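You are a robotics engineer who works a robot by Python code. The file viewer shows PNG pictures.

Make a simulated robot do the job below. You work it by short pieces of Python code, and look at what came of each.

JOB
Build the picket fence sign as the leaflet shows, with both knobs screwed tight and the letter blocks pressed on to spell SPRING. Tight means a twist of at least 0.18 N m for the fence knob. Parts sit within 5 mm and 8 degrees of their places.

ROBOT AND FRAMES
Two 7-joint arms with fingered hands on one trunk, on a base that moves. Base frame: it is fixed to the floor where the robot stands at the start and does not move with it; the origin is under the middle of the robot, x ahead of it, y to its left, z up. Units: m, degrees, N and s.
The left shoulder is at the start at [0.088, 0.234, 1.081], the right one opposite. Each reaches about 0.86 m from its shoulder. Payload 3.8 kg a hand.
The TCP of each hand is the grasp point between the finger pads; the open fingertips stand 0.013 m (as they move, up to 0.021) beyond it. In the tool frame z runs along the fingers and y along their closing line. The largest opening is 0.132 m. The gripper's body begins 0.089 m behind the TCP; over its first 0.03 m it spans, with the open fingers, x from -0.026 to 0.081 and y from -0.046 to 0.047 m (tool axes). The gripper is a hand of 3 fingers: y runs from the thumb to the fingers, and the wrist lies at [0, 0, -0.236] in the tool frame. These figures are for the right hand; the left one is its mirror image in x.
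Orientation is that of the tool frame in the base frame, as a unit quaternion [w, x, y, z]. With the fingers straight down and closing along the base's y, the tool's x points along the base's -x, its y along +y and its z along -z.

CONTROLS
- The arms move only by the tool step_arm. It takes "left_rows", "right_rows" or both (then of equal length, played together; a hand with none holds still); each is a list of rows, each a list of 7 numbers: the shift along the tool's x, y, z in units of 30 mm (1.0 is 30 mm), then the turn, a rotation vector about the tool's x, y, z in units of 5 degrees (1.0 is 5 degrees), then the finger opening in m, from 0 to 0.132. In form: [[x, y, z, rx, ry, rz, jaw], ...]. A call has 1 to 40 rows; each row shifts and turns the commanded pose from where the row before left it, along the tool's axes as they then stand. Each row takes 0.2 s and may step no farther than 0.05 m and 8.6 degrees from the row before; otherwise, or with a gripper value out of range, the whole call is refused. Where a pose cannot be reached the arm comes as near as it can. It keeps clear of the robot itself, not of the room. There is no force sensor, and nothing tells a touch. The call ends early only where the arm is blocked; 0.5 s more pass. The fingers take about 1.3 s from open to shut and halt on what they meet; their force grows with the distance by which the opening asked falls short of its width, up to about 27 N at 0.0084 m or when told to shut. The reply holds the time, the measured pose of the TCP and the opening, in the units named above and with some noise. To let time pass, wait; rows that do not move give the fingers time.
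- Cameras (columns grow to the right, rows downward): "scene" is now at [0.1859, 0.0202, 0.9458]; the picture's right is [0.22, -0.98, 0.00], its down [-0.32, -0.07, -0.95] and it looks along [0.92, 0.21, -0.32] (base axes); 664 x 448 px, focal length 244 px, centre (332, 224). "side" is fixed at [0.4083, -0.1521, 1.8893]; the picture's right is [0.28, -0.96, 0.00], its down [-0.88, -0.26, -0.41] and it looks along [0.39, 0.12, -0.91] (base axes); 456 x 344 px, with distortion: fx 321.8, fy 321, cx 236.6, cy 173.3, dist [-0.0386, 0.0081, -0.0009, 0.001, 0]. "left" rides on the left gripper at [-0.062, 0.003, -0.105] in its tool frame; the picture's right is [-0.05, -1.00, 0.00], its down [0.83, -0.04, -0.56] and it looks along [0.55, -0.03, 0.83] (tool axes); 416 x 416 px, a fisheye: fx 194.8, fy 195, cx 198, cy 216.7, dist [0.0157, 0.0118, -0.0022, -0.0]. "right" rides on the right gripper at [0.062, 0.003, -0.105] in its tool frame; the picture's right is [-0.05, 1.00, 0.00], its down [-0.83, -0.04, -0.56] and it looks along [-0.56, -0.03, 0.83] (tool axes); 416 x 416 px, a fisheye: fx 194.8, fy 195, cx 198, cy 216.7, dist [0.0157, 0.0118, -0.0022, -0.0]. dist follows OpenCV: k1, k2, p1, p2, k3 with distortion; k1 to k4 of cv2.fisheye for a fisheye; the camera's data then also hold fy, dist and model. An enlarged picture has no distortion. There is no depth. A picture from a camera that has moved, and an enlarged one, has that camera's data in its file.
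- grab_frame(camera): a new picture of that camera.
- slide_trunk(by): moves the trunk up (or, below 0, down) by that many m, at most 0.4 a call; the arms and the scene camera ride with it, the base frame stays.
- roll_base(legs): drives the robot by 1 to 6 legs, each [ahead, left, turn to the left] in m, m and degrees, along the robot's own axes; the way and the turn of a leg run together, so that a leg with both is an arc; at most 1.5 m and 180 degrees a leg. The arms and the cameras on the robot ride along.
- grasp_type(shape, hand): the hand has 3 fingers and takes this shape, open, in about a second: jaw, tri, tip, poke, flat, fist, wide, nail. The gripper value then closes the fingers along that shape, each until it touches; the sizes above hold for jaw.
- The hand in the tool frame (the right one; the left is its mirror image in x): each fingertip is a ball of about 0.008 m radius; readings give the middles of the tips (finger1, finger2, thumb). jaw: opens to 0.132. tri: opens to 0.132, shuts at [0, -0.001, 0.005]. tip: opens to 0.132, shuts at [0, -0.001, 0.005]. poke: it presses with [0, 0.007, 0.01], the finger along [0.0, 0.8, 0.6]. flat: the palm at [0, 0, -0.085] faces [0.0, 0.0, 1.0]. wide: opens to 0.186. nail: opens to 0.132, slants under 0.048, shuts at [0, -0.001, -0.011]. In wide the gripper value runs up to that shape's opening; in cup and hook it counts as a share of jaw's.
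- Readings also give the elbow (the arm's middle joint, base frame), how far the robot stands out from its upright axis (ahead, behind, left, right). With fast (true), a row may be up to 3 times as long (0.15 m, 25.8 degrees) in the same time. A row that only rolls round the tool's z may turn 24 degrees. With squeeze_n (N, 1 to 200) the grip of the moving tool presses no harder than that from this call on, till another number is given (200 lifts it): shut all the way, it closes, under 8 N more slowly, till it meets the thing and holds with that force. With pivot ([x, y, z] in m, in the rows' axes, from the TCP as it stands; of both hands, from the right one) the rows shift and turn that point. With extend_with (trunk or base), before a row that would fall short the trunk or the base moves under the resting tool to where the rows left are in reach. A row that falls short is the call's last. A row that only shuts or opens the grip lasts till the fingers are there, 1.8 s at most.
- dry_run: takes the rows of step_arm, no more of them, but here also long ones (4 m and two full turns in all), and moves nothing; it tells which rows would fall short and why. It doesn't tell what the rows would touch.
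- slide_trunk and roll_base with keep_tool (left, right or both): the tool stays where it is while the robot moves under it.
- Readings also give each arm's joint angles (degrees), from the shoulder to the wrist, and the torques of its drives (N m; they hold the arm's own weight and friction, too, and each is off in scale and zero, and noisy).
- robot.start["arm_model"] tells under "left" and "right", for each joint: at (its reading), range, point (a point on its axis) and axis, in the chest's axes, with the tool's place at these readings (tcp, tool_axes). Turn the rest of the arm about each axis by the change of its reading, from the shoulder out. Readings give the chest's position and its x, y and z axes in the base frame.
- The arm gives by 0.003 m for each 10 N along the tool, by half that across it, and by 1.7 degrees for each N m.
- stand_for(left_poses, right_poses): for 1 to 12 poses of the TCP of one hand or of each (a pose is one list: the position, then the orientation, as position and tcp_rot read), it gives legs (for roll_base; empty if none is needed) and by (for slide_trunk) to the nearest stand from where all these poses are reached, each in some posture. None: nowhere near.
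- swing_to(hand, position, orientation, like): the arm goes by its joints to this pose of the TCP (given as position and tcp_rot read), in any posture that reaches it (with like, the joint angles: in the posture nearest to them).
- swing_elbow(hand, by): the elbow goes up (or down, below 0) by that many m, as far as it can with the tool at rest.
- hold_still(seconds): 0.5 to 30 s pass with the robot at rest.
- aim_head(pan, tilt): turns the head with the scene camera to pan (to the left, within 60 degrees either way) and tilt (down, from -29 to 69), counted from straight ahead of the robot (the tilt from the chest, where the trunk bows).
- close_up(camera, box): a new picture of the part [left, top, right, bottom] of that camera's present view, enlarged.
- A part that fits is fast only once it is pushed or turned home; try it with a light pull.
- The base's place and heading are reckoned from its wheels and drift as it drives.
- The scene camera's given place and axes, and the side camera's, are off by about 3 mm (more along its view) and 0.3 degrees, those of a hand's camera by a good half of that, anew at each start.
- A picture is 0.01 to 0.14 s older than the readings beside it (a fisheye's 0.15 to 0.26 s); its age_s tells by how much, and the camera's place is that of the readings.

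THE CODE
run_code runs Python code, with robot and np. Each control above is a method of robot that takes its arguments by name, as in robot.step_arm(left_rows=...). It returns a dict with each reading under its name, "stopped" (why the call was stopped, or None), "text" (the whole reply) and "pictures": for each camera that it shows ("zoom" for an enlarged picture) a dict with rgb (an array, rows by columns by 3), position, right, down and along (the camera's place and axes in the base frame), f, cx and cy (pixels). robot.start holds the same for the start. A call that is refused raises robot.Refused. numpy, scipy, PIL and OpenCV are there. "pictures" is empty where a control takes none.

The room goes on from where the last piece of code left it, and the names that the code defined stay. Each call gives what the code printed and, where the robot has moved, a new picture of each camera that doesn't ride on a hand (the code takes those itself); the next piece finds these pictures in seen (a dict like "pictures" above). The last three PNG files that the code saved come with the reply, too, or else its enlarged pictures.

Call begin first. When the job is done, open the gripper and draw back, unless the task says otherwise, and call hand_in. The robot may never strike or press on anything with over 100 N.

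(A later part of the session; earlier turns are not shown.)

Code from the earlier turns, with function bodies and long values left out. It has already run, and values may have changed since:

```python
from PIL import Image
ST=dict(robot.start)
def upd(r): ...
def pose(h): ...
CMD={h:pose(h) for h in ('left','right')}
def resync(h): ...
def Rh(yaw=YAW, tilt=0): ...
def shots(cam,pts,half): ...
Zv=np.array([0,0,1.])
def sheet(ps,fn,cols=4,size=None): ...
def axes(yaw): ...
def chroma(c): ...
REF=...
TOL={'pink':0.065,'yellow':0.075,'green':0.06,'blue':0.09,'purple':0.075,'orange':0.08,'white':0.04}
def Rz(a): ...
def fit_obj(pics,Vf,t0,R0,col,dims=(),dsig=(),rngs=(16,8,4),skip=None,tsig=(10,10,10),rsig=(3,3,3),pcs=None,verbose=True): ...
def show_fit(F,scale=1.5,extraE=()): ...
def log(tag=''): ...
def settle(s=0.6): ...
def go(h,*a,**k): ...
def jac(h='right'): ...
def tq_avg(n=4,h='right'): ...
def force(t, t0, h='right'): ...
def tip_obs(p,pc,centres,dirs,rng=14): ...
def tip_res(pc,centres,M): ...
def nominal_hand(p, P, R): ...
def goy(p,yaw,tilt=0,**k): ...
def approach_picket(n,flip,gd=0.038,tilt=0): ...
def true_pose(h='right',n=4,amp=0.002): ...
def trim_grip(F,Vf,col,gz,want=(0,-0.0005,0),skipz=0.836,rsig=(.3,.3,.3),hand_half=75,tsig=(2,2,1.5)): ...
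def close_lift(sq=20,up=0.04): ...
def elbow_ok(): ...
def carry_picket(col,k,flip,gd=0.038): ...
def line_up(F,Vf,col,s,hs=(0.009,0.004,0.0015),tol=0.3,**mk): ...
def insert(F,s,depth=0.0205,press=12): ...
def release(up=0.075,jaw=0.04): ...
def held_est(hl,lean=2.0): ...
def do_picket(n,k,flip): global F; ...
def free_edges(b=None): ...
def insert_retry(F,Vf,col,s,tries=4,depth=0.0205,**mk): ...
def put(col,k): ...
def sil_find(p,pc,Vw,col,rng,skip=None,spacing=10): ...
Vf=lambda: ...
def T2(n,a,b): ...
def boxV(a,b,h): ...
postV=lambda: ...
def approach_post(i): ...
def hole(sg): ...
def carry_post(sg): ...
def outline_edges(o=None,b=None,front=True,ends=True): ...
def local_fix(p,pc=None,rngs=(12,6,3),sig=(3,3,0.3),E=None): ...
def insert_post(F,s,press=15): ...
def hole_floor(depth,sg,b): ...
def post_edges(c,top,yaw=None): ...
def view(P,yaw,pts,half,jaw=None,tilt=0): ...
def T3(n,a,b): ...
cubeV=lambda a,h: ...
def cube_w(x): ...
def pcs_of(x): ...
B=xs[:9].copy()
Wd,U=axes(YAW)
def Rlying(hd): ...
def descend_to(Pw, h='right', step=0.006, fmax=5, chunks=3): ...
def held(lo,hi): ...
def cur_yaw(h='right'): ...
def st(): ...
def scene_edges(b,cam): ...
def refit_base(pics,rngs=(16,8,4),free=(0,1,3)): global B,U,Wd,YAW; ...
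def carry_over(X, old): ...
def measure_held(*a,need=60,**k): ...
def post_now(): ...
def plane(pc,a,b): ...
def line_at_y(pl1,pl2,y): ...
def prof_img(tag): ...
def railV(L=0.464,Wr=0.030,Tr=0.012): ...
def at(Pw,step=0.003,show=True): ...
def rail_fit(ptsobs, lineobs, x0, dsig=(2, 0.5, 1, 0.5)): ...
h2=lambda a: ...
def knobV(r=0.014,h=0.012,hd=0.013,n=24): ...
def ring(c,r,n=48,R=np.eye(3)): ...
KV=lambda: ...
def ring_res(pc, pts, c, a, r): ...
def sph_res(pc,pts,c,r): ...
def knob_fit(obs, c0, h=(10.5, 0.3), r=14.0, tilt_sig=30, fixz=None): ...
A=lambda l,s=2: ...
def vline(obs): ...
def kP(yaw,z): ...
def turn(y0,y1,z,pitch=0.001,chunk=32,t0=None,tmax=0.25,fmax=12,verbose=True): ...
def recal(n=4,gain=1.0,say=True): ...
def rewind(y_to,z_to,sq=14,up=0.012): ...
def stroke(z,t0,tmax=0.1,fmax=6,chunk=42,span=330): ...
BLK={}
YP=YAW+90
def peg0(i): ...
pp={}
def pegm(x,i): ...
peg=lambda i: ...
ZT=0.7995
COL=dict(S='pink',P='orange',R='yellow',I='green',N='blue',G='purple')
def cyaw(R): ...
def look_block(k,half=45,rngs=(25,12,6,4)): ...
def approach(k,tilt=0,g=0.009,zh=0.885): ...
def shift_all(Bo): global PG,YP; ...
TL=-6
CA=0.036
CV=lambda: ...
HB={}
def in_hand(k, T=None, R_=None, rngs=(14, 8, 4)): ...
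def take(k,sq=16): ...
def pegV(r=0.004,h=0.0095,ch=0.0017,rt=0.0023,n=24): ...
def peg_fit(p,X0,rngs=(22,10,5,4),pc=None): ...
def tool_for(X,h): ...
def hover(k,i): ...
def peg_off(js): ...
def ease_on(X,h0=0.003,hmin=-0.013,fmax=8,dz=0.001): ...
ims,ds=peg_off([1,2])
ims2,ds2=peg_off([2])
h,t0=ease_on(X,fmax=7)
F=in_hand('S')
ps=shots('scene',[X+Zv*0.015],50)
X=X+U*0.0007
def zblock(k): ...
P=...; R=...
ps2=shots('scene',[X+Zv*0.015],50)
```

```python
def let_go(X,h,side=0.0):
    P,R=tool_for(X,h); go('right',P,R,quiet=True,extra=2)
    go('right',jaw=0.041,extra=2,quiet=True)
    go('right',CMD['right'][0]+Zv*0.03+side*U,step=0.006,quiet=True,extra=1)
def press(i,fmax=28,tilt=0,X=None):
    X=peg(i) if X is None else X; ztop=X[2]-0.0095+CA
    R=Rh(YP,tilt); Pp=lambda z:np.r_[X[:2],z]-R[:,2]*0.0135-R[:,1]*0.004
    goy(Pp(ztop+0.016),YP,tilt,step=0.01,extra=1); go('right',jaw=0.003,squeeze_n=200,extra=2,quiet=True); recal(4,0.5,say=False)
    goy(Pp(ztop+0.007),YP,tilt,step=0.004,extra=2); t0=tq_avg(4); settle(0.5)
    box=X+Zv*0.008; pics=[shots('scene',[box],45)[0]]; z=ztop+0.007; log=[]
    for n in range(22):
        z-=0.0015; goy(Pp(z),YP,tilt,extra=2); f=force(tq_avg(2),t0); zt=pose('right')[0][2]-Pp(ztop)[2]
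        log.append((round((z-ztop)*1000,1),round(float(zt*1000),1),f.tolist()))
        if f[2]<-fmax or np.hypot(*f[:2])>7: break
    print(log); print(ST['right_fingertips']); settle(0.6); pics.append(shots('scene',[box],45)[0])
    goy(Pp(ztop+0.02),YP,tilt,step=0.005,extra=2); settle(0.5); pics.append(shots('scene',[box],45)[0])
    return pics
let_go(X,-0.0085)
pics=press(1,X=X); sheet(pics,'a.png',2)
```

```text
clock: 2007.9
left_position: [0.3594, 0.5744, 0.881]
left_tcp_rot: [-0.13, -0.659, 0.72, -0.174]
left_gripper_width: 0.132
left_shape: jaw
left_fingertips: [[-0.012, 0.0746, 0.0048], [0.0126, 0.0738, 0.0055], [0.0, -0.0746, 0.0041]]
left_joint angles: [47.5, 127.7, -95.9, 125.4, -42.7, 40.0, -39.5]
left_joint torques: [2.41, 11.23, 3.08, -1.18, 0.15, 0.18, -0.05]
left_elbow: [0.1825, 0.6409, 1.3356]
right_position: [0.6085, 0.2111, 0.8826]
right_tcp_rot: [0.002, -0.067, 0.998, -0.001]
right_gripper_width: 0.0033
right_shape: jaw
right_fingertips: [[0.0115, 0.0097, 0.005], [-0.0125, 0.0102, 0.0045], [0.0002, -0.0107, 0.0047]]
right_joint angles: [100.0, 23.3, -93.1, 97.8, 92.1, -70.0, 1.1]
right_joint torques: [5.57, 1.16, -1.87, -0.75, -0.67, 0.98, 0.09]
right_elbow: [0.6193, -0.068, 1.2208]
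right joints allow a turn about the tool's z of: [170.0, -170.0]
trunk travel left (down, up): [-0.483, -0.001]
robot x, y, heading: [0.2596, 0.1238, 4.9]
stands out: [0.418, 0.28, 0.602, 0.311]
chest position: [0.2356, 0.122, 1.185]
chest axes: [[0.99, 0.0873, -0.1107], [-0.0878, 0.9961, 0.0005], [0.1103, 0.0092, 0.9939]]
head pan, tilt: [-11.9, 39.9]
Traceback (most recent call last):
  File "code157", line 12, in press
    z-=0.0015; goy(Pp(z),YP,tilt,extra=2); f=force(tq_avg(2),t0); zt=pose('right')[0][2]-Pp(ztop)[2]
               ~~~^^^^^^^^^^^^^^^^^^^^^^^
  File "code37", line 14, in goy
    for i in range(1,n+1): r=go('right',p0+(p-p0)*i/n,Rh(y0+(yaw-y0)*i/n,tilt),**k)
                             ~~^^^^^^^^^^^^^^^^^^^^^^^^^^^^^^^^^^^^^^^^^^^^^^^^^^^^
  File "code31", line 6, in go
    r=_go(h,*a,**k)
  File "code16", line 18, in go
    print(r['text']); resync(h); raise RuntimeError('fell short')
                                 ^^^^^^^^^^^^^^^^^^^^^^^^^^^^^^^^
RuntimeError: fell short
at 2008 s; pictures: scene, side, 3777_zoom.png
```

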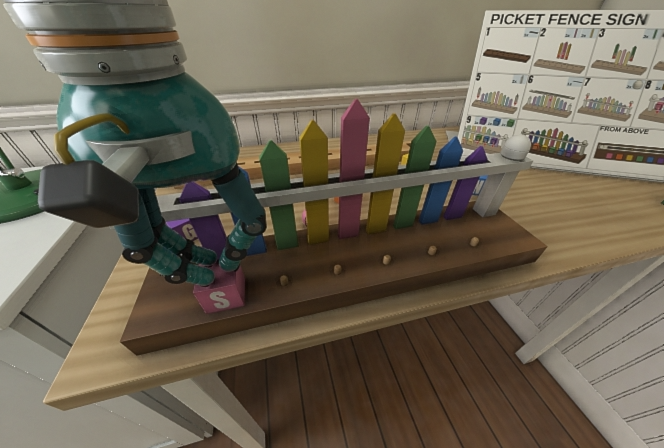

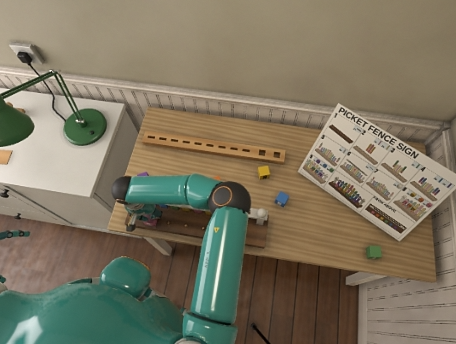

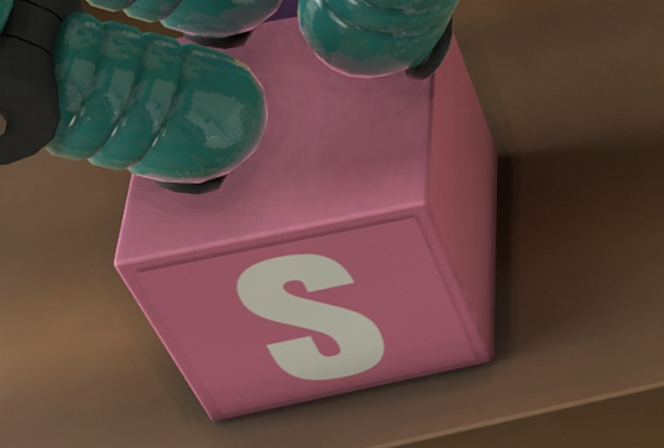

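```python
t1=tq_avg(3); box=X+Zv*0.008
pA=shots('scene',[box],45)[0]
upd(robot.step_arm(right_rows=[[0,0,-0.2,0,0,0,0.003]]*6+[[0,0,0,0,0,0,0.003]]*2)); resync('right'); recal(6)
t0=tq_avg(3); print('force was',force(t1,t0)); settle(0.5)
pB=shots('scene',[box],45)[0]
ims=[]
for p in (ps[0],pB):
    pc1,d1,n1,m1=local_fix(p,sig=(2,2,0.5)); print(d1,n1,m1)
sheet([pA,pB],'a.png',2); print(st())
```

```text
recal mm [ 0.4  0.6 -0.4] deg [0. 0. 0.]
force was [  2.1   4.6 -30.1]
few edges 0
[0. 0. 0.] 0 9
few edges 0
[0. 0. 0.] 0 9
[0.6091 0.2091 0.9044] [101.5, 24.8, -91.1, 99.3, 93.9, -71.8, 0.9] elbow [0.6226, -0.0755, 1.2299]
None
at 2017 s; pictures: scene, side, a.png
```

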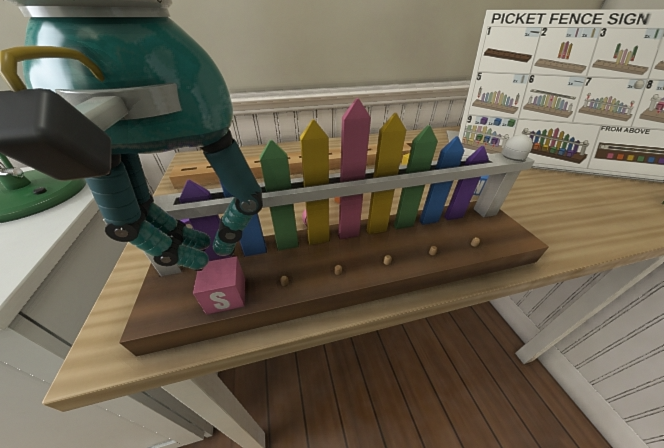

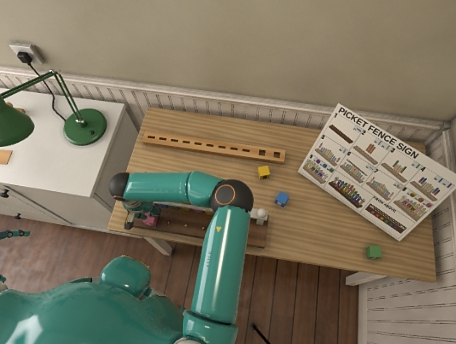

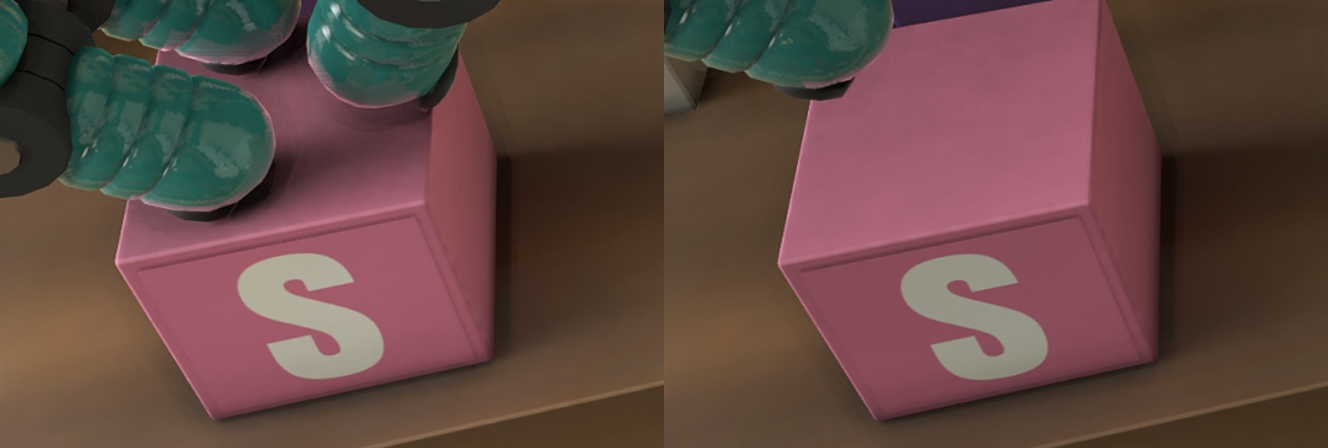

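```python
PX={1:X.copy()}
goy(CMD['right'][0]*[1,1,0]+Zv*1.05-Wd*0.01,YP,step=0.02,jaw=0.07)
goy([0.80,0.05,1.05],YP+40); print(st())
c=np.r_[BLK['P'][0][:2],0.818]
v=view([0.83,0.02,0.96],YP+90,[c],34); print(st())
v+=view([0.82,0.045,0.94],YP+115,[c],34); print(st())
F=fit_obj(v,CV,np.r_[c[:2],ZT],Rz(130),'orange',rngs=(50,25,12,6,4),tsig=(10,10,.5),rsig=(.01,.01,20))
print(F['t'],cyaw(F['R'])); sheet(show_fit(F,1.2),'a.png',2)
```

```text
[0.7997 0.0508 1.0488] [102.1, 44.9, -78.9, 74.6, 102.4, -91.5, -81.2] elbow [0.6086, -0.1814, 1.2682]
None
[0.8293 0.0198 0.9573] [93.1, 43.2, -80.6, 69.1, 96.6, -84.7, -137.9] elbow [0.614, -0.1845, 1.217]
None
[0.8209 0.0455 0.9375] [92.1, 40.3, -81.1, 69.9, 95.2, -82.9, -159.3] elbow [0.6168, -0.1729, 1.2091]
None
fit d [ 0.97  5.39  0.61  0.   -0.   -5.13] n/med [(35, 0.37), (33, 0.21)]
[0.8059 0.0516 0.8001] 124.86511641948523
at 2030 s; pictures: scene, side, a.png
```

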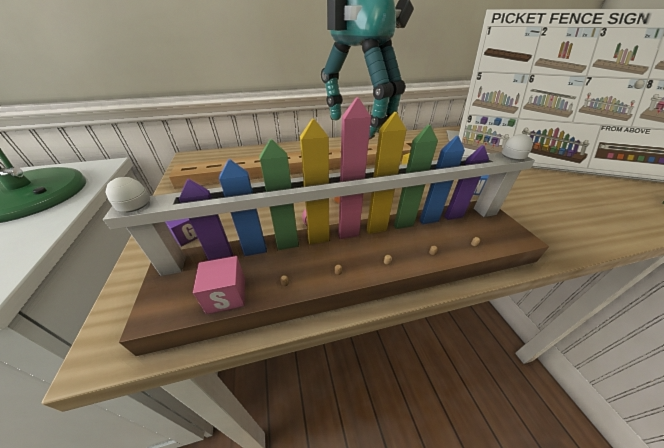

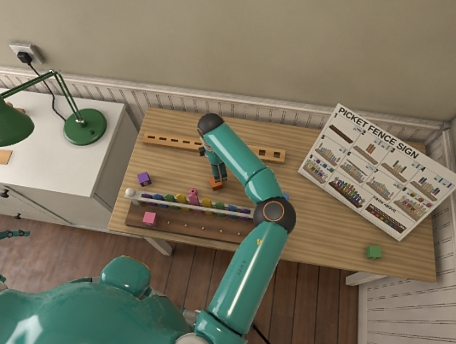

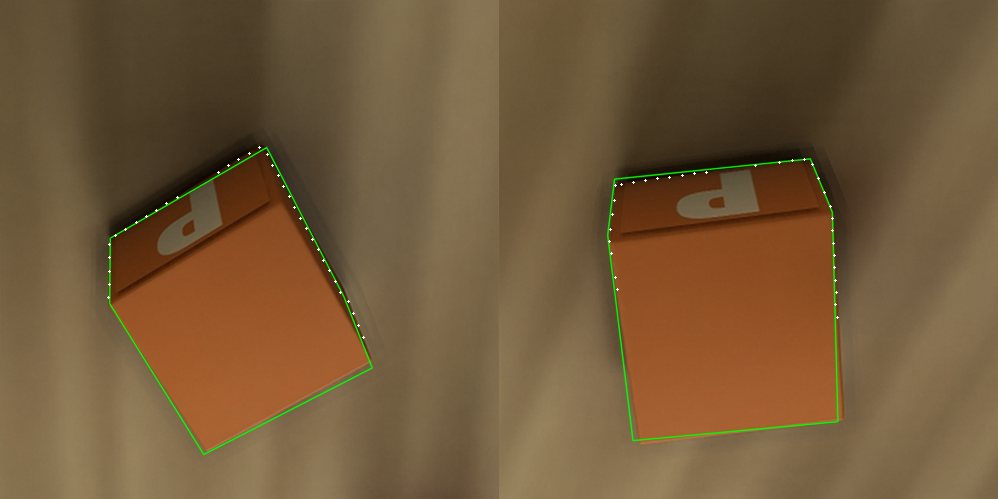

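```python
print(REF,TOL)
for nm,(p,u,vv) in dict(top=(v[1],185,280),top2=(v[0],200,280),face=(v[1],130,175),face2=(v[0],200,160),table=(v[1],330,330),shadow=(v[1],180,130),table2=(v[0],60,330)).items():
    c=p['rgb'][vv-2:vv+3,u-2:u+3].reshape(-1,3).mean(0); print(nm,c,chroma(c),np.linalg.norm(chroma(c)-chroma(REF['orange'])))
sb=seen['scene']['rgb']; c=sb[318:322,300:304].reshape(-1,3).mean(0); print('base',c,chroma(c))
c=pp[3][0]['rgb'][50:60,50:60].reshape(-1,3).mean(0); print('base hand',c,chroma(c))
c=pp[5][0]['rgb'][100:110,50:60].reshape(-1,3).mean(0); print('base hand',c,chroma(c))
```

```text
{'pink': (150, 75, 90), 'yellow': (140, 112, 30), 'green': (62, 100, 55), 'blue': (48, 80, 115), 'purple': (78, 45, 90), 'orange': (170, 80, 25), 'white': (150, 146, 130)} {'pink': 0.065, 'yellow': 0.075, 'green': 0.06, 'blue': 0.09, 'purple': 0.075, 'orange': 0.08, 'white': 0.055}
top [150.08  84.08  39.68] [0.539  0.3081 0.1528] 0.08624767083256181
top2 [157.    88.8   42.48] [0.5362 0.309  0.1548] 0.08983802413233831
face [97.6  48.88 16.  ] [0.5823 0.3031 0.1146] 0.029443869596541754
face2 [89.92 44.36 13.68] [0.5871 0.3023 0.1105] 0.023423508115059402
table [134.4  112.12  79.24] [0.4098 0.3438 0.2464] 0.24974306004034733
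shadow [42.84 31.16 17.32] [0.4533 0.3403 0.2063] 0.19168181504348195
table2 [142.96 121.96  86.56] [0.4043 0.3465 0.2491] 0.2561671999206364
base [94.4375 81.5625 61.375 ] [0.3947 0.3431 0.2622]
base hand [99.55 71.72 42.64] [0.4584 0.3352 0.2065]
base hand [116.94  86.16  55.2 ] [0.4474 0.3336 0.219 ]
at 2030 s; pictures: none, as the robot has not moved
```

```python
REF['orange']=(167,87.2,33.8); TOL['orange']=0.075
F=fit_obj(v,CV,F['t'],F['R'],'orange',rngs=(25,12,6,4),tsig=(10,10,.5),rsig=(.01,.01,20))
BLK['P']=(F['t'],cyaw(F['R'])); print(BLK['P'])
F,F2=approach('P',TL); sheet(show_fit(F,1.5)+show_fit(F2,1.5),'a.png',2)
```

```text
fit d [-0.33 -0.25  0.42  0.   -0.    1.48] n/med [(51, 0.23), (73, 0.12)]
(array([0.8056, 0.0513, 0.8005]), np.float64(126.34366525001225))
recal mm [-0.1 -0.2 -2.2] deg [-0.16  0.13 -0.39]
fit d [-0.91 -0.45 -0.16  0.    0.    0.24] n/med [(67, 0.06)]
P at [0.8047 0.0509 0.7993] 126.59 was [0.8056 0.0513 0.8005] 126.34
z 0.8475 force [ 0.  -0.2  0.5]
z 0.8366 force [ 0.  -0.3 -0.2]
z 0.8313 force [ 0.2 -0.5  0.3]
fit d [ 1.96  0.54  1.38  0.   -0.    0.09] n/med [(44, 0.04)]
P at [0.8067 0.0514 0.8009] 126.68 was [0.8047 0.0509 0.7993] 126.59
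in tool [ 0.1 -2.   4. ]
[0.8051 0.0506 0.8307] [81.5, 36.8, -81.5, 66.0, 93.9, -73.8, -167.3] elbow [0.6147, -0.1744, 1.143]
None
at 2049 s; pictures: scene, side, a.png
```

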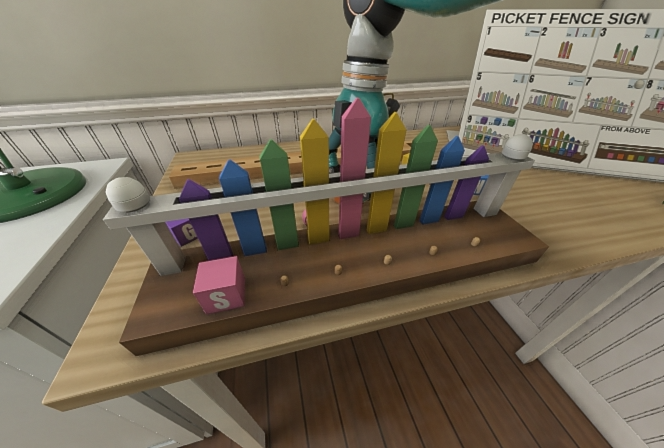

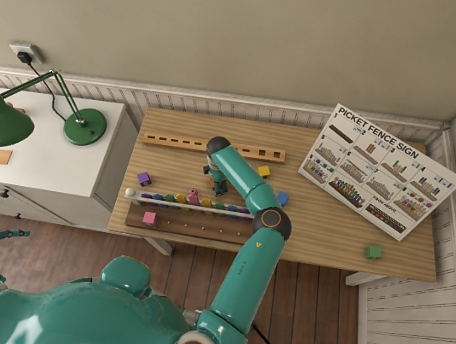

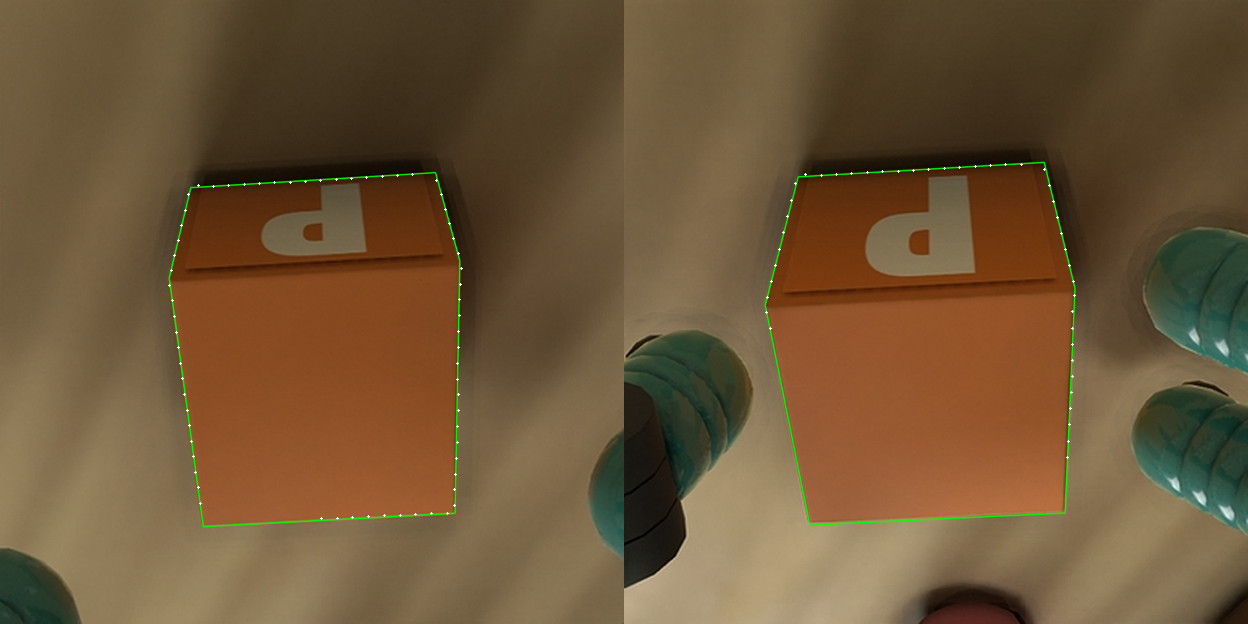

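```python
TOL['orange']=0.10
def centre(k,F2,g=0.008):
    P,R=CMD['right']; pic=F2['pics'][0]
    # the block in the tool frame, by the camera that was used
    Fq=fit_obj([nominal_hand(pic,P,R)],CV,F2['t'],F2['R'],COL[k],rngs=(12,6,4),tsig=(10,10,2),rsig=(.01,.01,20),verbose=False)
    want=Fq['t']+Zv*(CA-g)-R[:,2]*0.005+R[:,1]*0.0006
    print('centre by',((want-P)@R*1000).round(1)); assert np.linalg.norm(want-P)<0.005
    go('right',want,quiet=True,extra=2); BLK[k]=(Fq['t'],BLK[k][1])
centre('P',F2); F=take('P'); ims0=show_fit(F,1.0)
P=CMD['right'][0]; goy([P[0],P[1],1.07],cur_yaw(),TL,step=0.02); held(0.03,0.038)
goy([0.72,0.10,1.09],YP,TL,step=0.025); held(0.03,0.038)
ims,ds=hover('P',2); sheet(ims0+ims,'a.png',4)
```

```text
centre by [-0.1 -1.4 -1.6]
shut at 0.0325 [[0.0119, 0.0234, 0.0054], [-0.0121, 0.0225, 0.0051], [-0.0003, -0.0242, 0.0032]]
pull force [-0.1  0.   0.4]
fit d [-0.27  0.33  0.35  0.41 -0.43  0.03] n/med [(61, 0.02)]
in hand mm [ 2.47 -0.58 32.54] tilt/yaw change [-0.59 -0.07  0.03] w 0.0324 [[0.0119, 0.0234, 0.0054], [-0.0121, 0.0225, 0.0051], [-0.0003, -0.0242, 0.0032]]
fit d [-0.08  0.11  0.38  0.24 -0.47 -0.1 ] n/med [(75, 0.03)]
in hand mm [ 2.49 -0.45 32.15] tilt/yaw change [ 0.18 -0.49 -0.1 ] w 0.0324 [[0.0119, 0.0234, 0.0054], [-0.0121, 0.0225, 0.0051], [-0.0003, -0.0242, 0.0032]]
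recal mm [-0.2  0.1  2.7] deg [0.03 0.03 0.08]
peg 2 off w,u [-0.28 -0.37] 56 0.18
peg 3 off w,u [-0.46 -0.55] 58 0.36
true-cmd [ 0.5  0.2 -0.8]
[0.6159 0.1557 0.9487] [106.6, 37.0, -92.0, 113.2, 92.3, -70.4, 4.3] elbow [0.6135, -0.1348, 1.2786]
None
at 2075 s; pictures: scene, side, a.png
```

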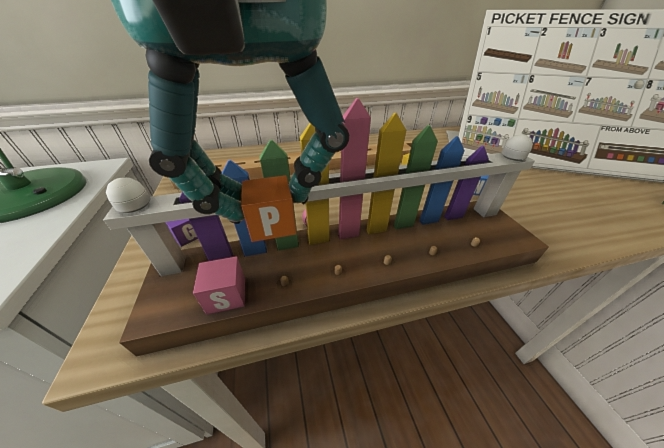

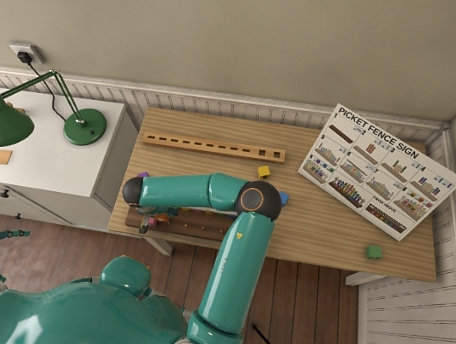

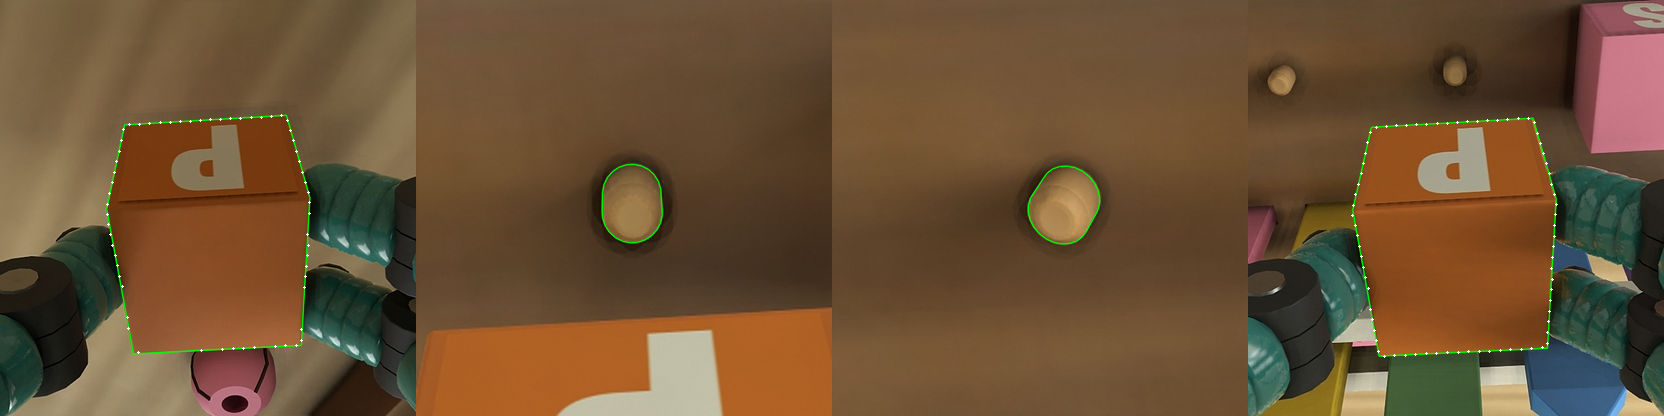

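```python
ims,ds=peg_off([2,3]); X=peg(2)+ds[0]; PX[2]=X.copy()
P,R=tool_for(X,0.012); go('right',P,R,step=0.012,quiet=True,extra=2)
h,t0=ease_on(X,hmin=-0.004,fmax=5); settle(0.5)
ps=shots('scene',[X+Zv*0.025+U*0.02],55); ph=shots('right',[X+Zv*0.03+U*0.025],60)
sheet(ps+ph,'a.png',2)
```

```text
peg 2 off w,u [-0.56 -0.47] 56 0.16
peg 3 off w,u [-0.72 -0.88] 58 0.33
2.0 [ 0.1  0.  -0.6] [ 0.7 -1.4 -0.5] 0.0324
1.0 [-0.2  0.2 -1.5] [ 1.6 -0.1 -0.4] 0.0324
0.0 [-0.1  0.3 -3.5] [ 1.6 -0.1  0.4] 0.0324
-1.0 [ 0.4 -1.1 -0.9] [-0.1 -1.5 -0.2] 0.0324
-2.0 [-0.  -1.2 -1.2] [-0.6 -0.1 -0.9] 0.0324
-3.0 [-0.1 -0.6 -0.2] [ 0.6  0.1 -0.6] 0.0324
-4.0 [-0.6 -0.1 -0.4] [-0.7 -0.6 -1.1] 0.0324
at 2090 s; pictures: scene, side, a.png
```

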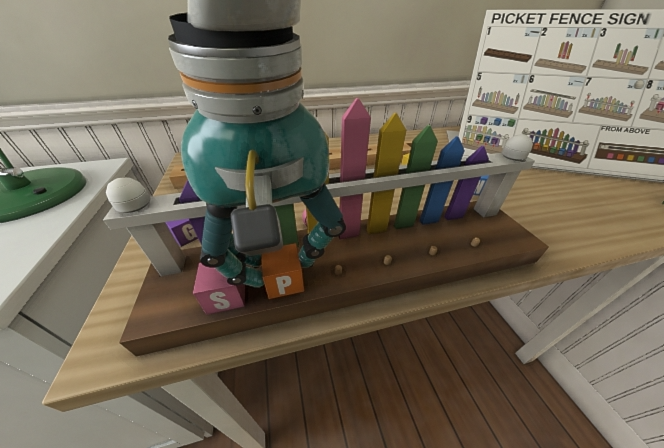

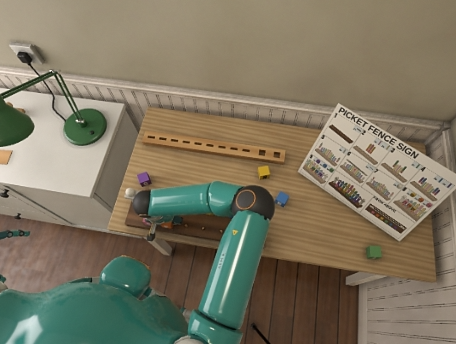

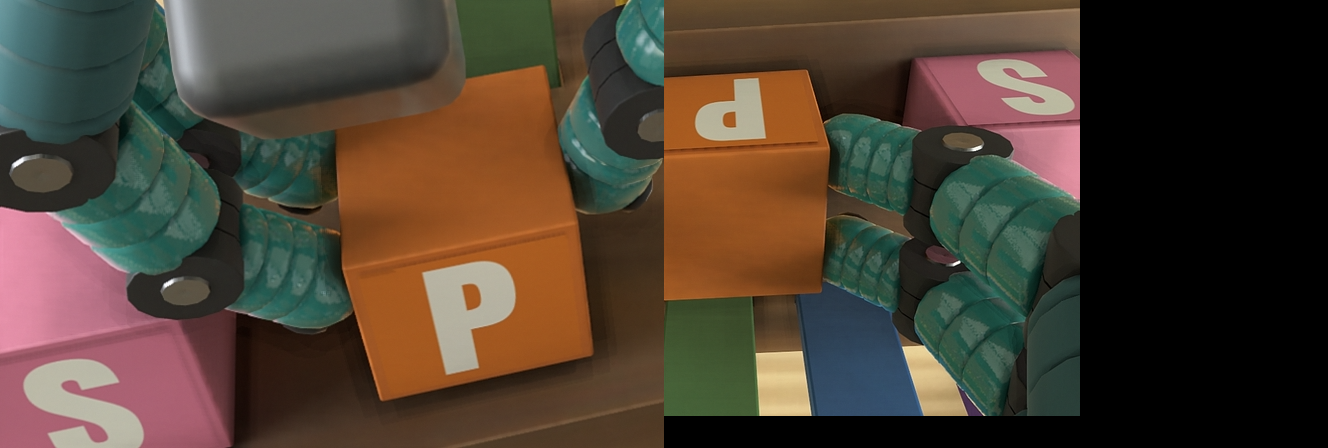

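```python
def ease_more(X,h,t0,hmin,fmax=3.5):
    while h>hmin+1e-6:
        h-=0.001; P,R=tool_for(X,h); go('right',P,R,quiet=True,extra=2); f=force(tq_avg(2),t0)
        print(round(h*1000,1),f,((pose('right')[0]-P)*1000).round(1),ST['right_gripper_width'],ST['right_fingertips'])
        if f[2]<-fmax or np.hypot(*f[:2])>4: break
    return h
h=ease_more(X,h,t0,-0.011); settle(0.5)
ps=shots('scene',[X+Zv*0.025+U*0.02],55); ph=shots('right',[X+Zv*0.03+U*0.025],60)
sheet(ps+ph,'a.png',2)
```

```text
-5.0 [-0.3  0.1 -0.7] [ 0.5 -0.3  0. ] 0.0324 [[0.0119, 0.0234, 0.0054], [-0.0121, 0.0225, 0.0051], [-0.0003, -0.0242, 0.0032]]
-6.0 [-1.8  0.1 -1. ] [-0.3  0.1 -1.1] 0.0324 [[0.0119, 0.0234, 0.0054], [-0.0121, 0.0225, 0.0051], [-0.0003, -0.0242, 0.0032]]
-7.0 [-1.4 -1.5 -1.7] [ 0.1 -0.7 -1.2] 0.0324 [[0.0119, 0.0234, 0.0054], [-0.0121, 0.0225, 0.0051], [-0.0003, -0.0242, 0.0032]]
-8.0 [-0.8 -0.6 -3.6] [ 0.2 -0.6 -0.5] 0.0324 [[0.0119, 0.0234, 0.0054], [-0.0121, 0.0225, 0.0051], [-0.0003, -0.0242, 0.0032]]
at 2096 s; pictures: scene, side, a.png
```

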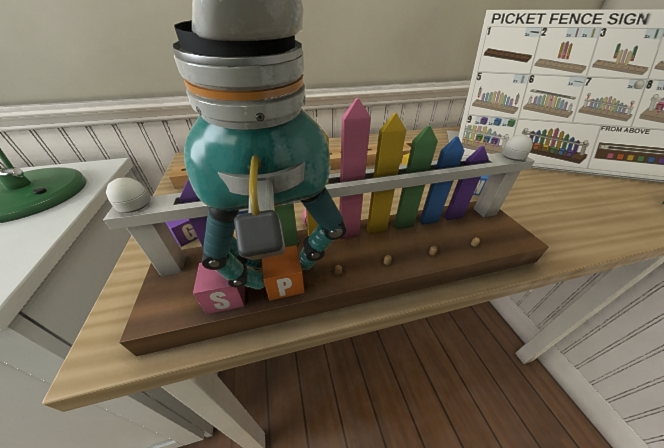

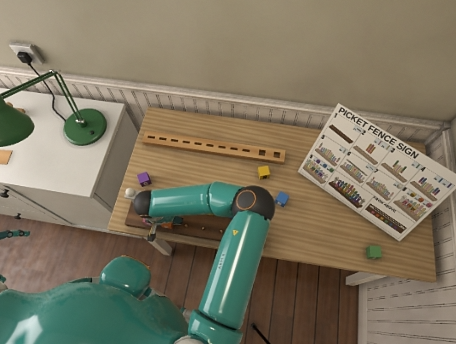

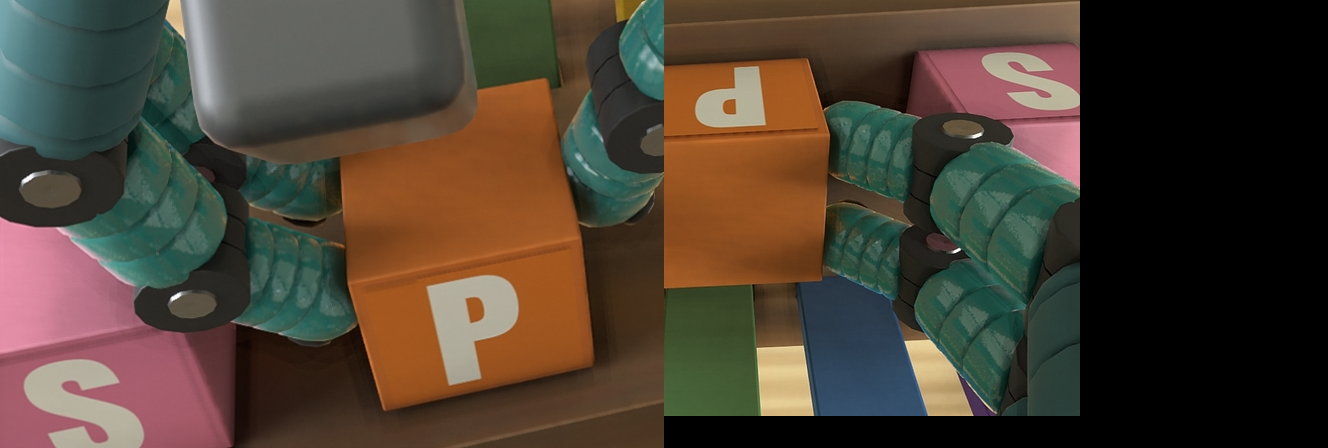

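```python
def let_go(X,h):
    P,R=tool_for(X,h); go('right',P,R,quiet=True,extra=2); t0=tq_avg(2)
    go('right',P+Zv*0.0005,jaw=0.039,extra=3,quiet=True); print('opened',ST['right_gripper_width'],force(tq_avg(2),t0))
    go('right',CMD['right'][0]+Zv*0.03,step=0.004,quiet=True,extra=1)
def press(i,fmax=23,tilt=0,X=None):
    X=PX[i] if X is None else X; ztop=X[2]-0.0095+CA+0.001
    R=Rh(YP,tilt); Pp=lambda z:np.r_[X[:2],z]-R[:,2]*0.0135-R[:,1]*0.003
    goy(Pp(ztop+0.02),YP,tilt,step=0.01,extra=1); go('right',jaw=0.003,squeeze_n=200,extra=2,quiet=True); recal(4,0.5,say=False)
    goy(Pp(ztop+0.009),YP,tilt,step=0.004,extra=2); t0=tq_avg(4); settle(0.5)
    box=X+Zv*0.008; pics=[shots('scene',[box],45)[0]]; z=ztop+0.009; log=[]
    for n in range(20):
        z-=0.0015; dv=CMD['right'][1].T@(-Zv*0.0015)/0.03
        r=upd(robot.step_arm(right_rows=[[*map(float,dv),0,0,0,0.003]]+[[0,0,0,0,0,0,0.003]]*2)); CMD['right']=(CMD['right'][0]-Zv*0.0015,CMD['right'][1])
        f=force(tq_avg(2),t0); zt=pose('right')[0][2]-Pp(ztop)[2]
        log.append((round(float(z-ztop)*1000,1),round(float(zt*1000),1),f.tolist()))
        if r.get('stopped') or f[2]<-fmax or np.hypot(*f[:2])>7: break
    print(log,r.get('stopped')); settle(0.6); pics.append(shots('scene',[box],45)[0])
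    dv=CMD['right'][1].T@(Zv*0.005)/0.03
    upd(robot.step_arm(right_rows=[[*map(float,dv),0,0,0,0.003]]*7+[[0,0,0,0,0,0,0.003]]*2)); CMD['right']=(CMD['right'][0]+Zv*0.035,CMD['right'][1]); recal(4,0.5)
    settle(0.5); pics.append(shots('scene',[box],45)[0])
    return pics
let_go(X,-0.0065)
pics=press(2); sheet(pics,'a.png',2)
```

```text
opened 0.0382 [0.6 1.4 0.3]
[(7.5, 8.6, [0.1, 0.2, 0.0]), (6.0, 6.2, [0.1, 0.2, -0.1]), (4.5, 5.0, [0.0, 0.1, -0.0]), (3.0, 3.0, [-0.1, 0.2, 0.1]), (1.5, 1.6, [-0.0, 0.0, -0.1]), (0.0, -0.4, [-0.3, -0.4, -1.8]), (-1.5, -0.2, [-0.2, -1.6, -4.4]), (-3.0, 0.8, [0.1, 0.4, -7.1]), (-4.5, -0.5, [-0.5, 1.7, -11.5]), (-6.0, -0.5, [0.3, 1.4, -12.7]), (-7.5, -0.6, [0.7, 1.5, -15.5]), (-9.0, -0.8, [1.3, 3.3, -19.9]), (-10.5, -0.8, [1.3, 2.8, -22.2]), (-12.0, -0.3, [0.6, 5.4, -28.0])] None
recal mm [0.8 0.4 0. ] deg [ 0.01 -0.11  0.16]
at 2137 s; pictures: scene, side, a.png
```

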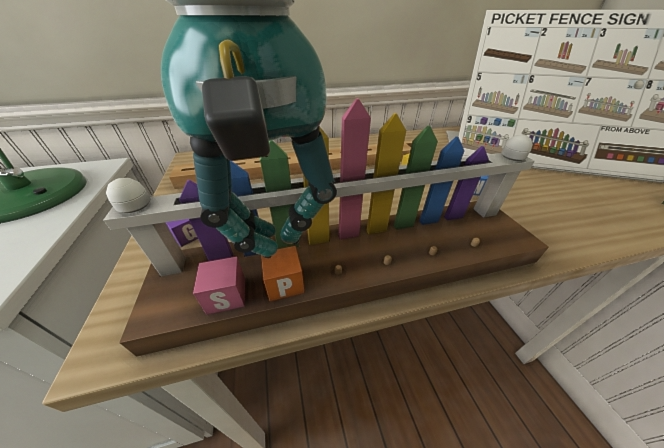

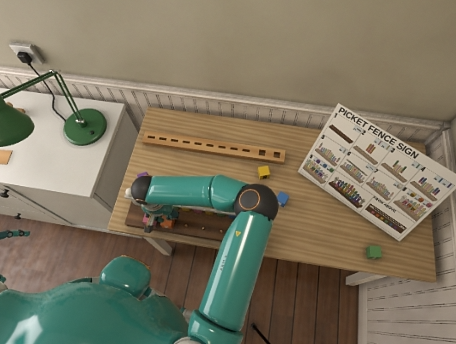

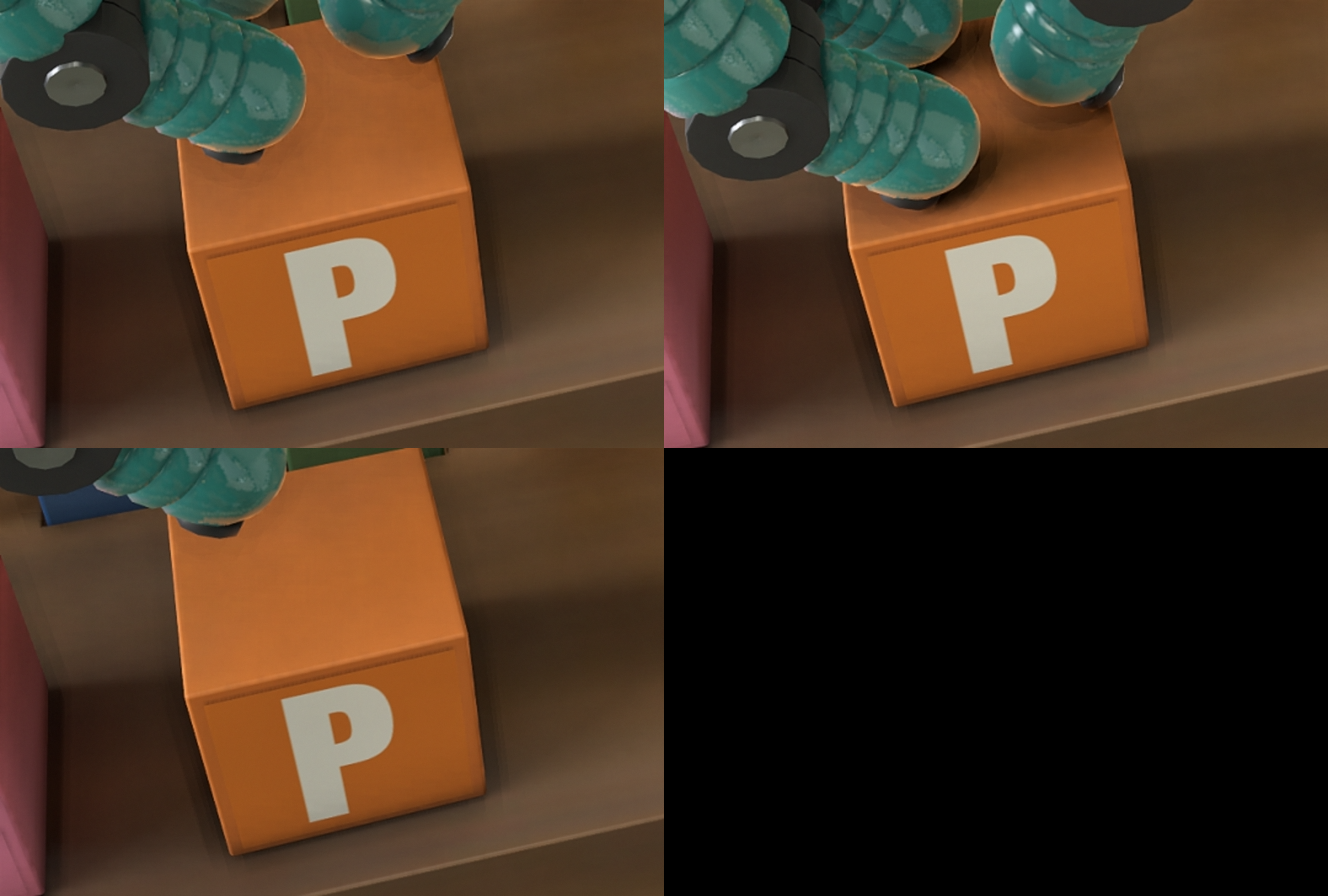

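```python
goy(CMD['right'][0]*[1,1,0]+Zv*1.05-Wd*0.01,YP,TL,step=0.02,jaw=0.052)
goy([0.84,-0.06,1.05],BLK['R'][1]+90,TL)
F,F2=approach('R',TL,g=0.008); sheet(show_fit(F,1.5)+show_fit(F2,1.5),'a.png',2)
```

```text
recal mm [ 0.6  1.5 -1.4] deg [ 0.03  0.22 -0.04]
fit d [ 0.05  1.44  0.59  0.   -0.   -0.17] n/med [(69, 0.08)]
R at [ 0.8978 -0.1023  0.8001] 27.54 was [ 0.8977 -0.1038  0.7993] 27.71
z 0.8484 force [-0.1 -0.2 -0.4]
z 0.8381 force [-0.1 -0.2  0.2]
z 0.8331 force [ 0.  -0.2 -0.8]
fit d [ 0.38  0.23  0.7  -0.   -0.   -0.3 ] n/med [(63, 0.07)]
R at [ 0.8982 -0.1021  0.8002] 27.25 was [ 0.8978 -0.1023  0.8001] 27.54
in tool [-0.4 -0.5  5.2]
[ 0.897  -0.1023  0.8332] [81.5, 44.6, -87.0, 50.6, 98.4, -65.6, -91.2] elbow [0.605, -0.2135, 1.1564]
None
at 2163 s; pictures: scene, side, a.png
```

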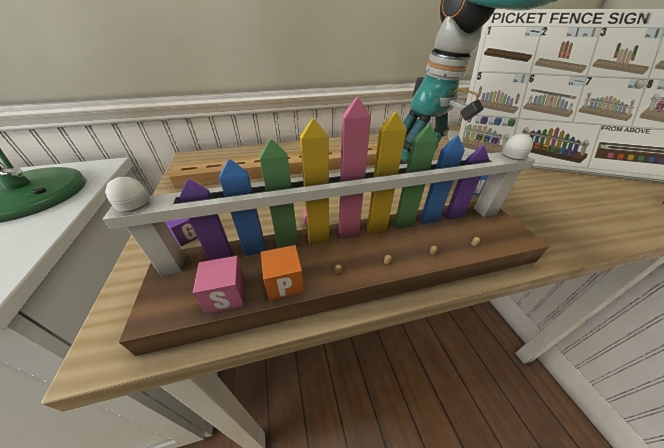

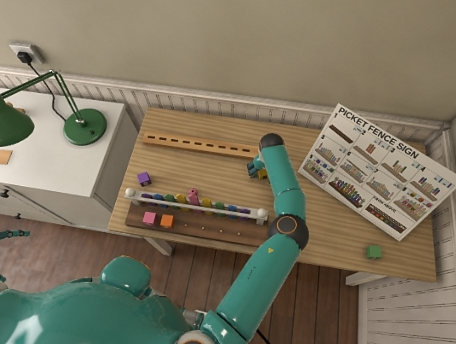

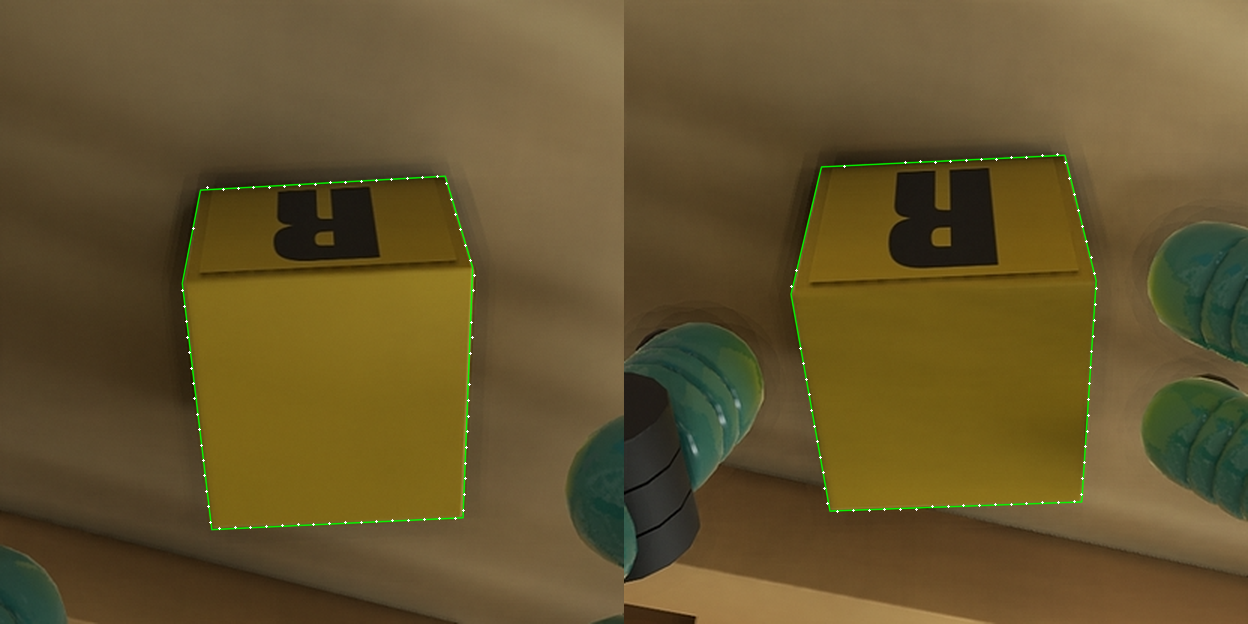

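```python
centre('R',F2); F=take('R'); ims0=show_fit(F,1.0)
P=CMD['right'][0]; goy([P[0]-0.02,P[1],1.07],cur_yaw(),TL,step=0.02); held(0.03,0.038)
goy([0.72,0.06,1.09],YP,TL,step=0.025); held(0.03,0.038)
ims,ds=hover('R',3); ims2,ds=peg_off([3,4]); sheet(ims0+ims,'a.png',4)
```

```text
centre by [-0.2  0.1  0.1]
shut at 0.0306 [[0.012, 0.0239, 0.0057], [-0.0118, 0.0238, 0.0053], [-0.0003, -0.0229, 0.0044]]
pull force [ 0.3  0.1 -0.2]
fit d [-0.9   0.6   0.55 -0.31  0.1  -0.59] n/med [(70, 0.04)]
in hand mm [ 3.39  0.35 32.24] tilt/yaw change [-0.23  0.23 -0.59] w 0.0306 [[0.012, 0.0239, 0.0057], [-0.0118, 0.0238, 0.0053], [-0.0003, -0.0229, 0.0044]]
fit d [0.02 0.21 0.18 0.13 0.02 0.09] n/med [(65, 0.03)]
in hand mm [ 3.32  0.56 32.07] tilt/yaw change [0.13 0.   0.09] w 0.0308 [[0.012, 0.0239, 0.0057], [-0.0118, 0.0238, 0.0053], [-0.0003, -0.0229, 0.0044]]
recal mm [ 0.6 -1.7  1.7] deg [ 0.04  0.02 -0.13]
peg 3 off w,u [ 0.18 -1.56] 56 0.22
peg 4 off w,u [ 0.22 -1.89] 58 0.37
true-cmd [-0.4  0.3  0.4]
[0.6233 0.0956 0.949 ] [104.3, 47.4, -92.7, 120.8, 89.5, -70.4, 1.4] elbow [0.6061, -0.1916, 1.2798]
None
peg 3 off w,u [ 0.36 -1.88] 56 0.23
peg 4 off w,u [ 0.41 -2.11] 58 0.36
at 2189 s; pictures: scene, side, a.png
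```

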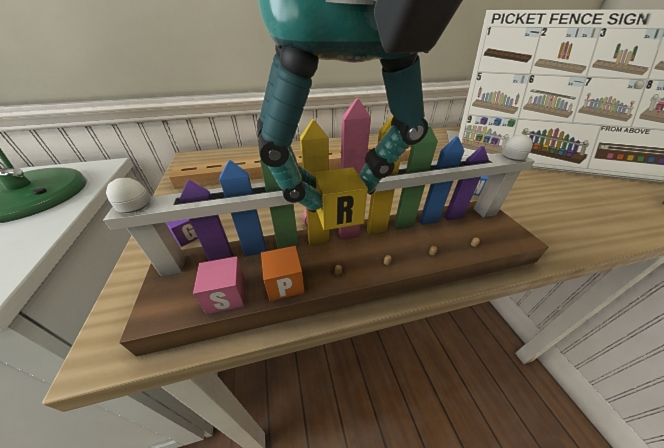

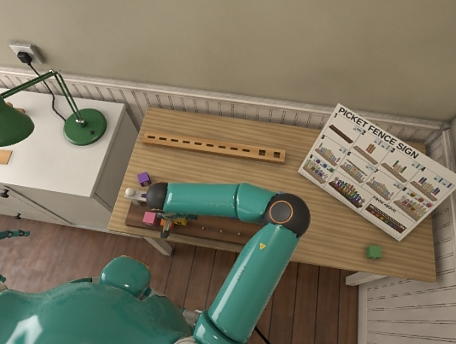

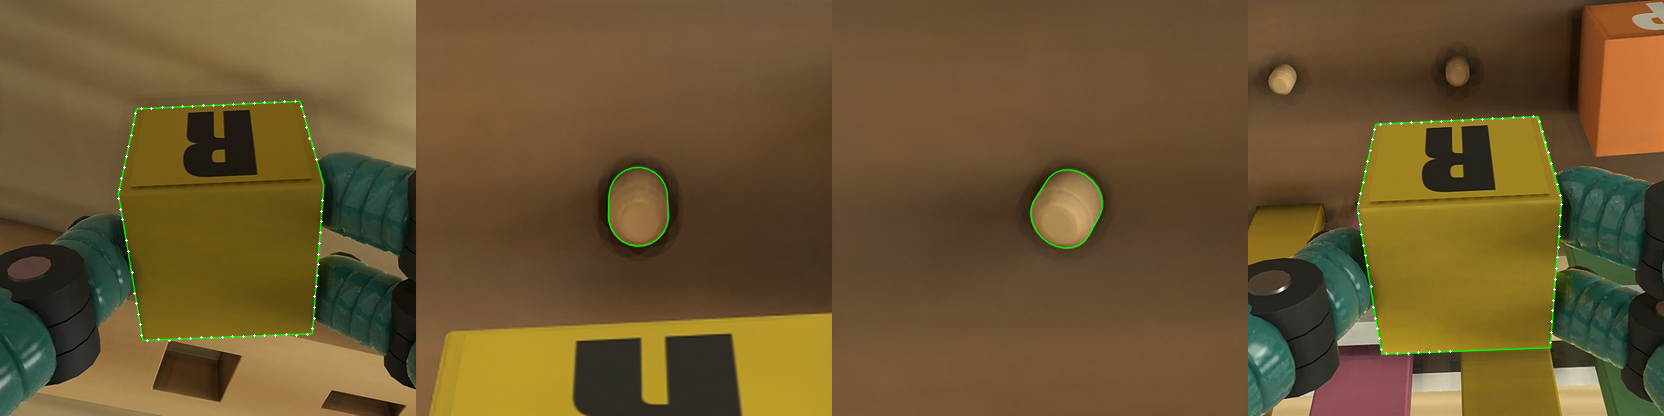

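```python
Bsave=B.copy()
ps=shots('scene',[hole(1)-Wd*0.04,hole(-1)-Wd*0.04],80); refit_base(ps,free=(0,1,2,3)); B=Bsave.copy(); YAW=B[3]; Wd,U=axes(YAW)
X=peg(3)+ds[0]
P,R=tool_for(X,0.012); go('right',P,R,step=0.012,quiet=True,extra=2)
ims2,ds2=peg_off([4]); F=in_hand('R')
# the block against the peg, in the head camera
s1=shots('scene',[X+Zv*0.015],50)[0]; Xp,n,m,im=peg_fit(shots('scene',[peg(4)],14)[0],peg(4)+Zv*0.002,rngs=(40,20,10,5)); print('scene peg4',((Xp-peg(4))@np.array([Wd,U]).T*1000).round(1),n,m)
P,R=CMD['right']; Fs=fit_obj([s1],CV,P+R@HB['t']+Zv*0.002,R@HB['R'],'yellow',rngs=(20,10,5),tsig=(4,4,.3),rsig=(.3,.3,1)); print('scene block',((Fs['t']-peg(3))@np.array([Wd,U]).T*1000).round(1))
sheet(show_fit(Fs,1.0)+[im],'a.png',2)
```

```text
base [682.82  72.64 835.09   7.67] moved [-0.16 -0.1   0.06 -0.01] n 143 med 0.032
peg 4 off w,u [-0.08 -1.07] 74 0.52
fit d [-0.1   0.05  0.12  0.02  0.04  0.11] n/med [(63, 0.04)]
in hand mm [ 3.39  0.63 31.95] tilt/yaw change [0.02 0.03 0.11] w 0.0308 [[0.012, 0.0239, 0.0057], [-0.0118, 0.0238, 0.0053], [-0.0003, -0.0229, 0.0044]]
scene peg4 [ 1.2 -0.4] 103 0.4698410267415538
fit d [ 2.44 -0.04 -2.19 -0.14 -0.02 -0.12] n/med [(60, 0.04)]
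scene block [ 2.7 -2.2]
at 2191 s; pictures: scene, side, a.png
```

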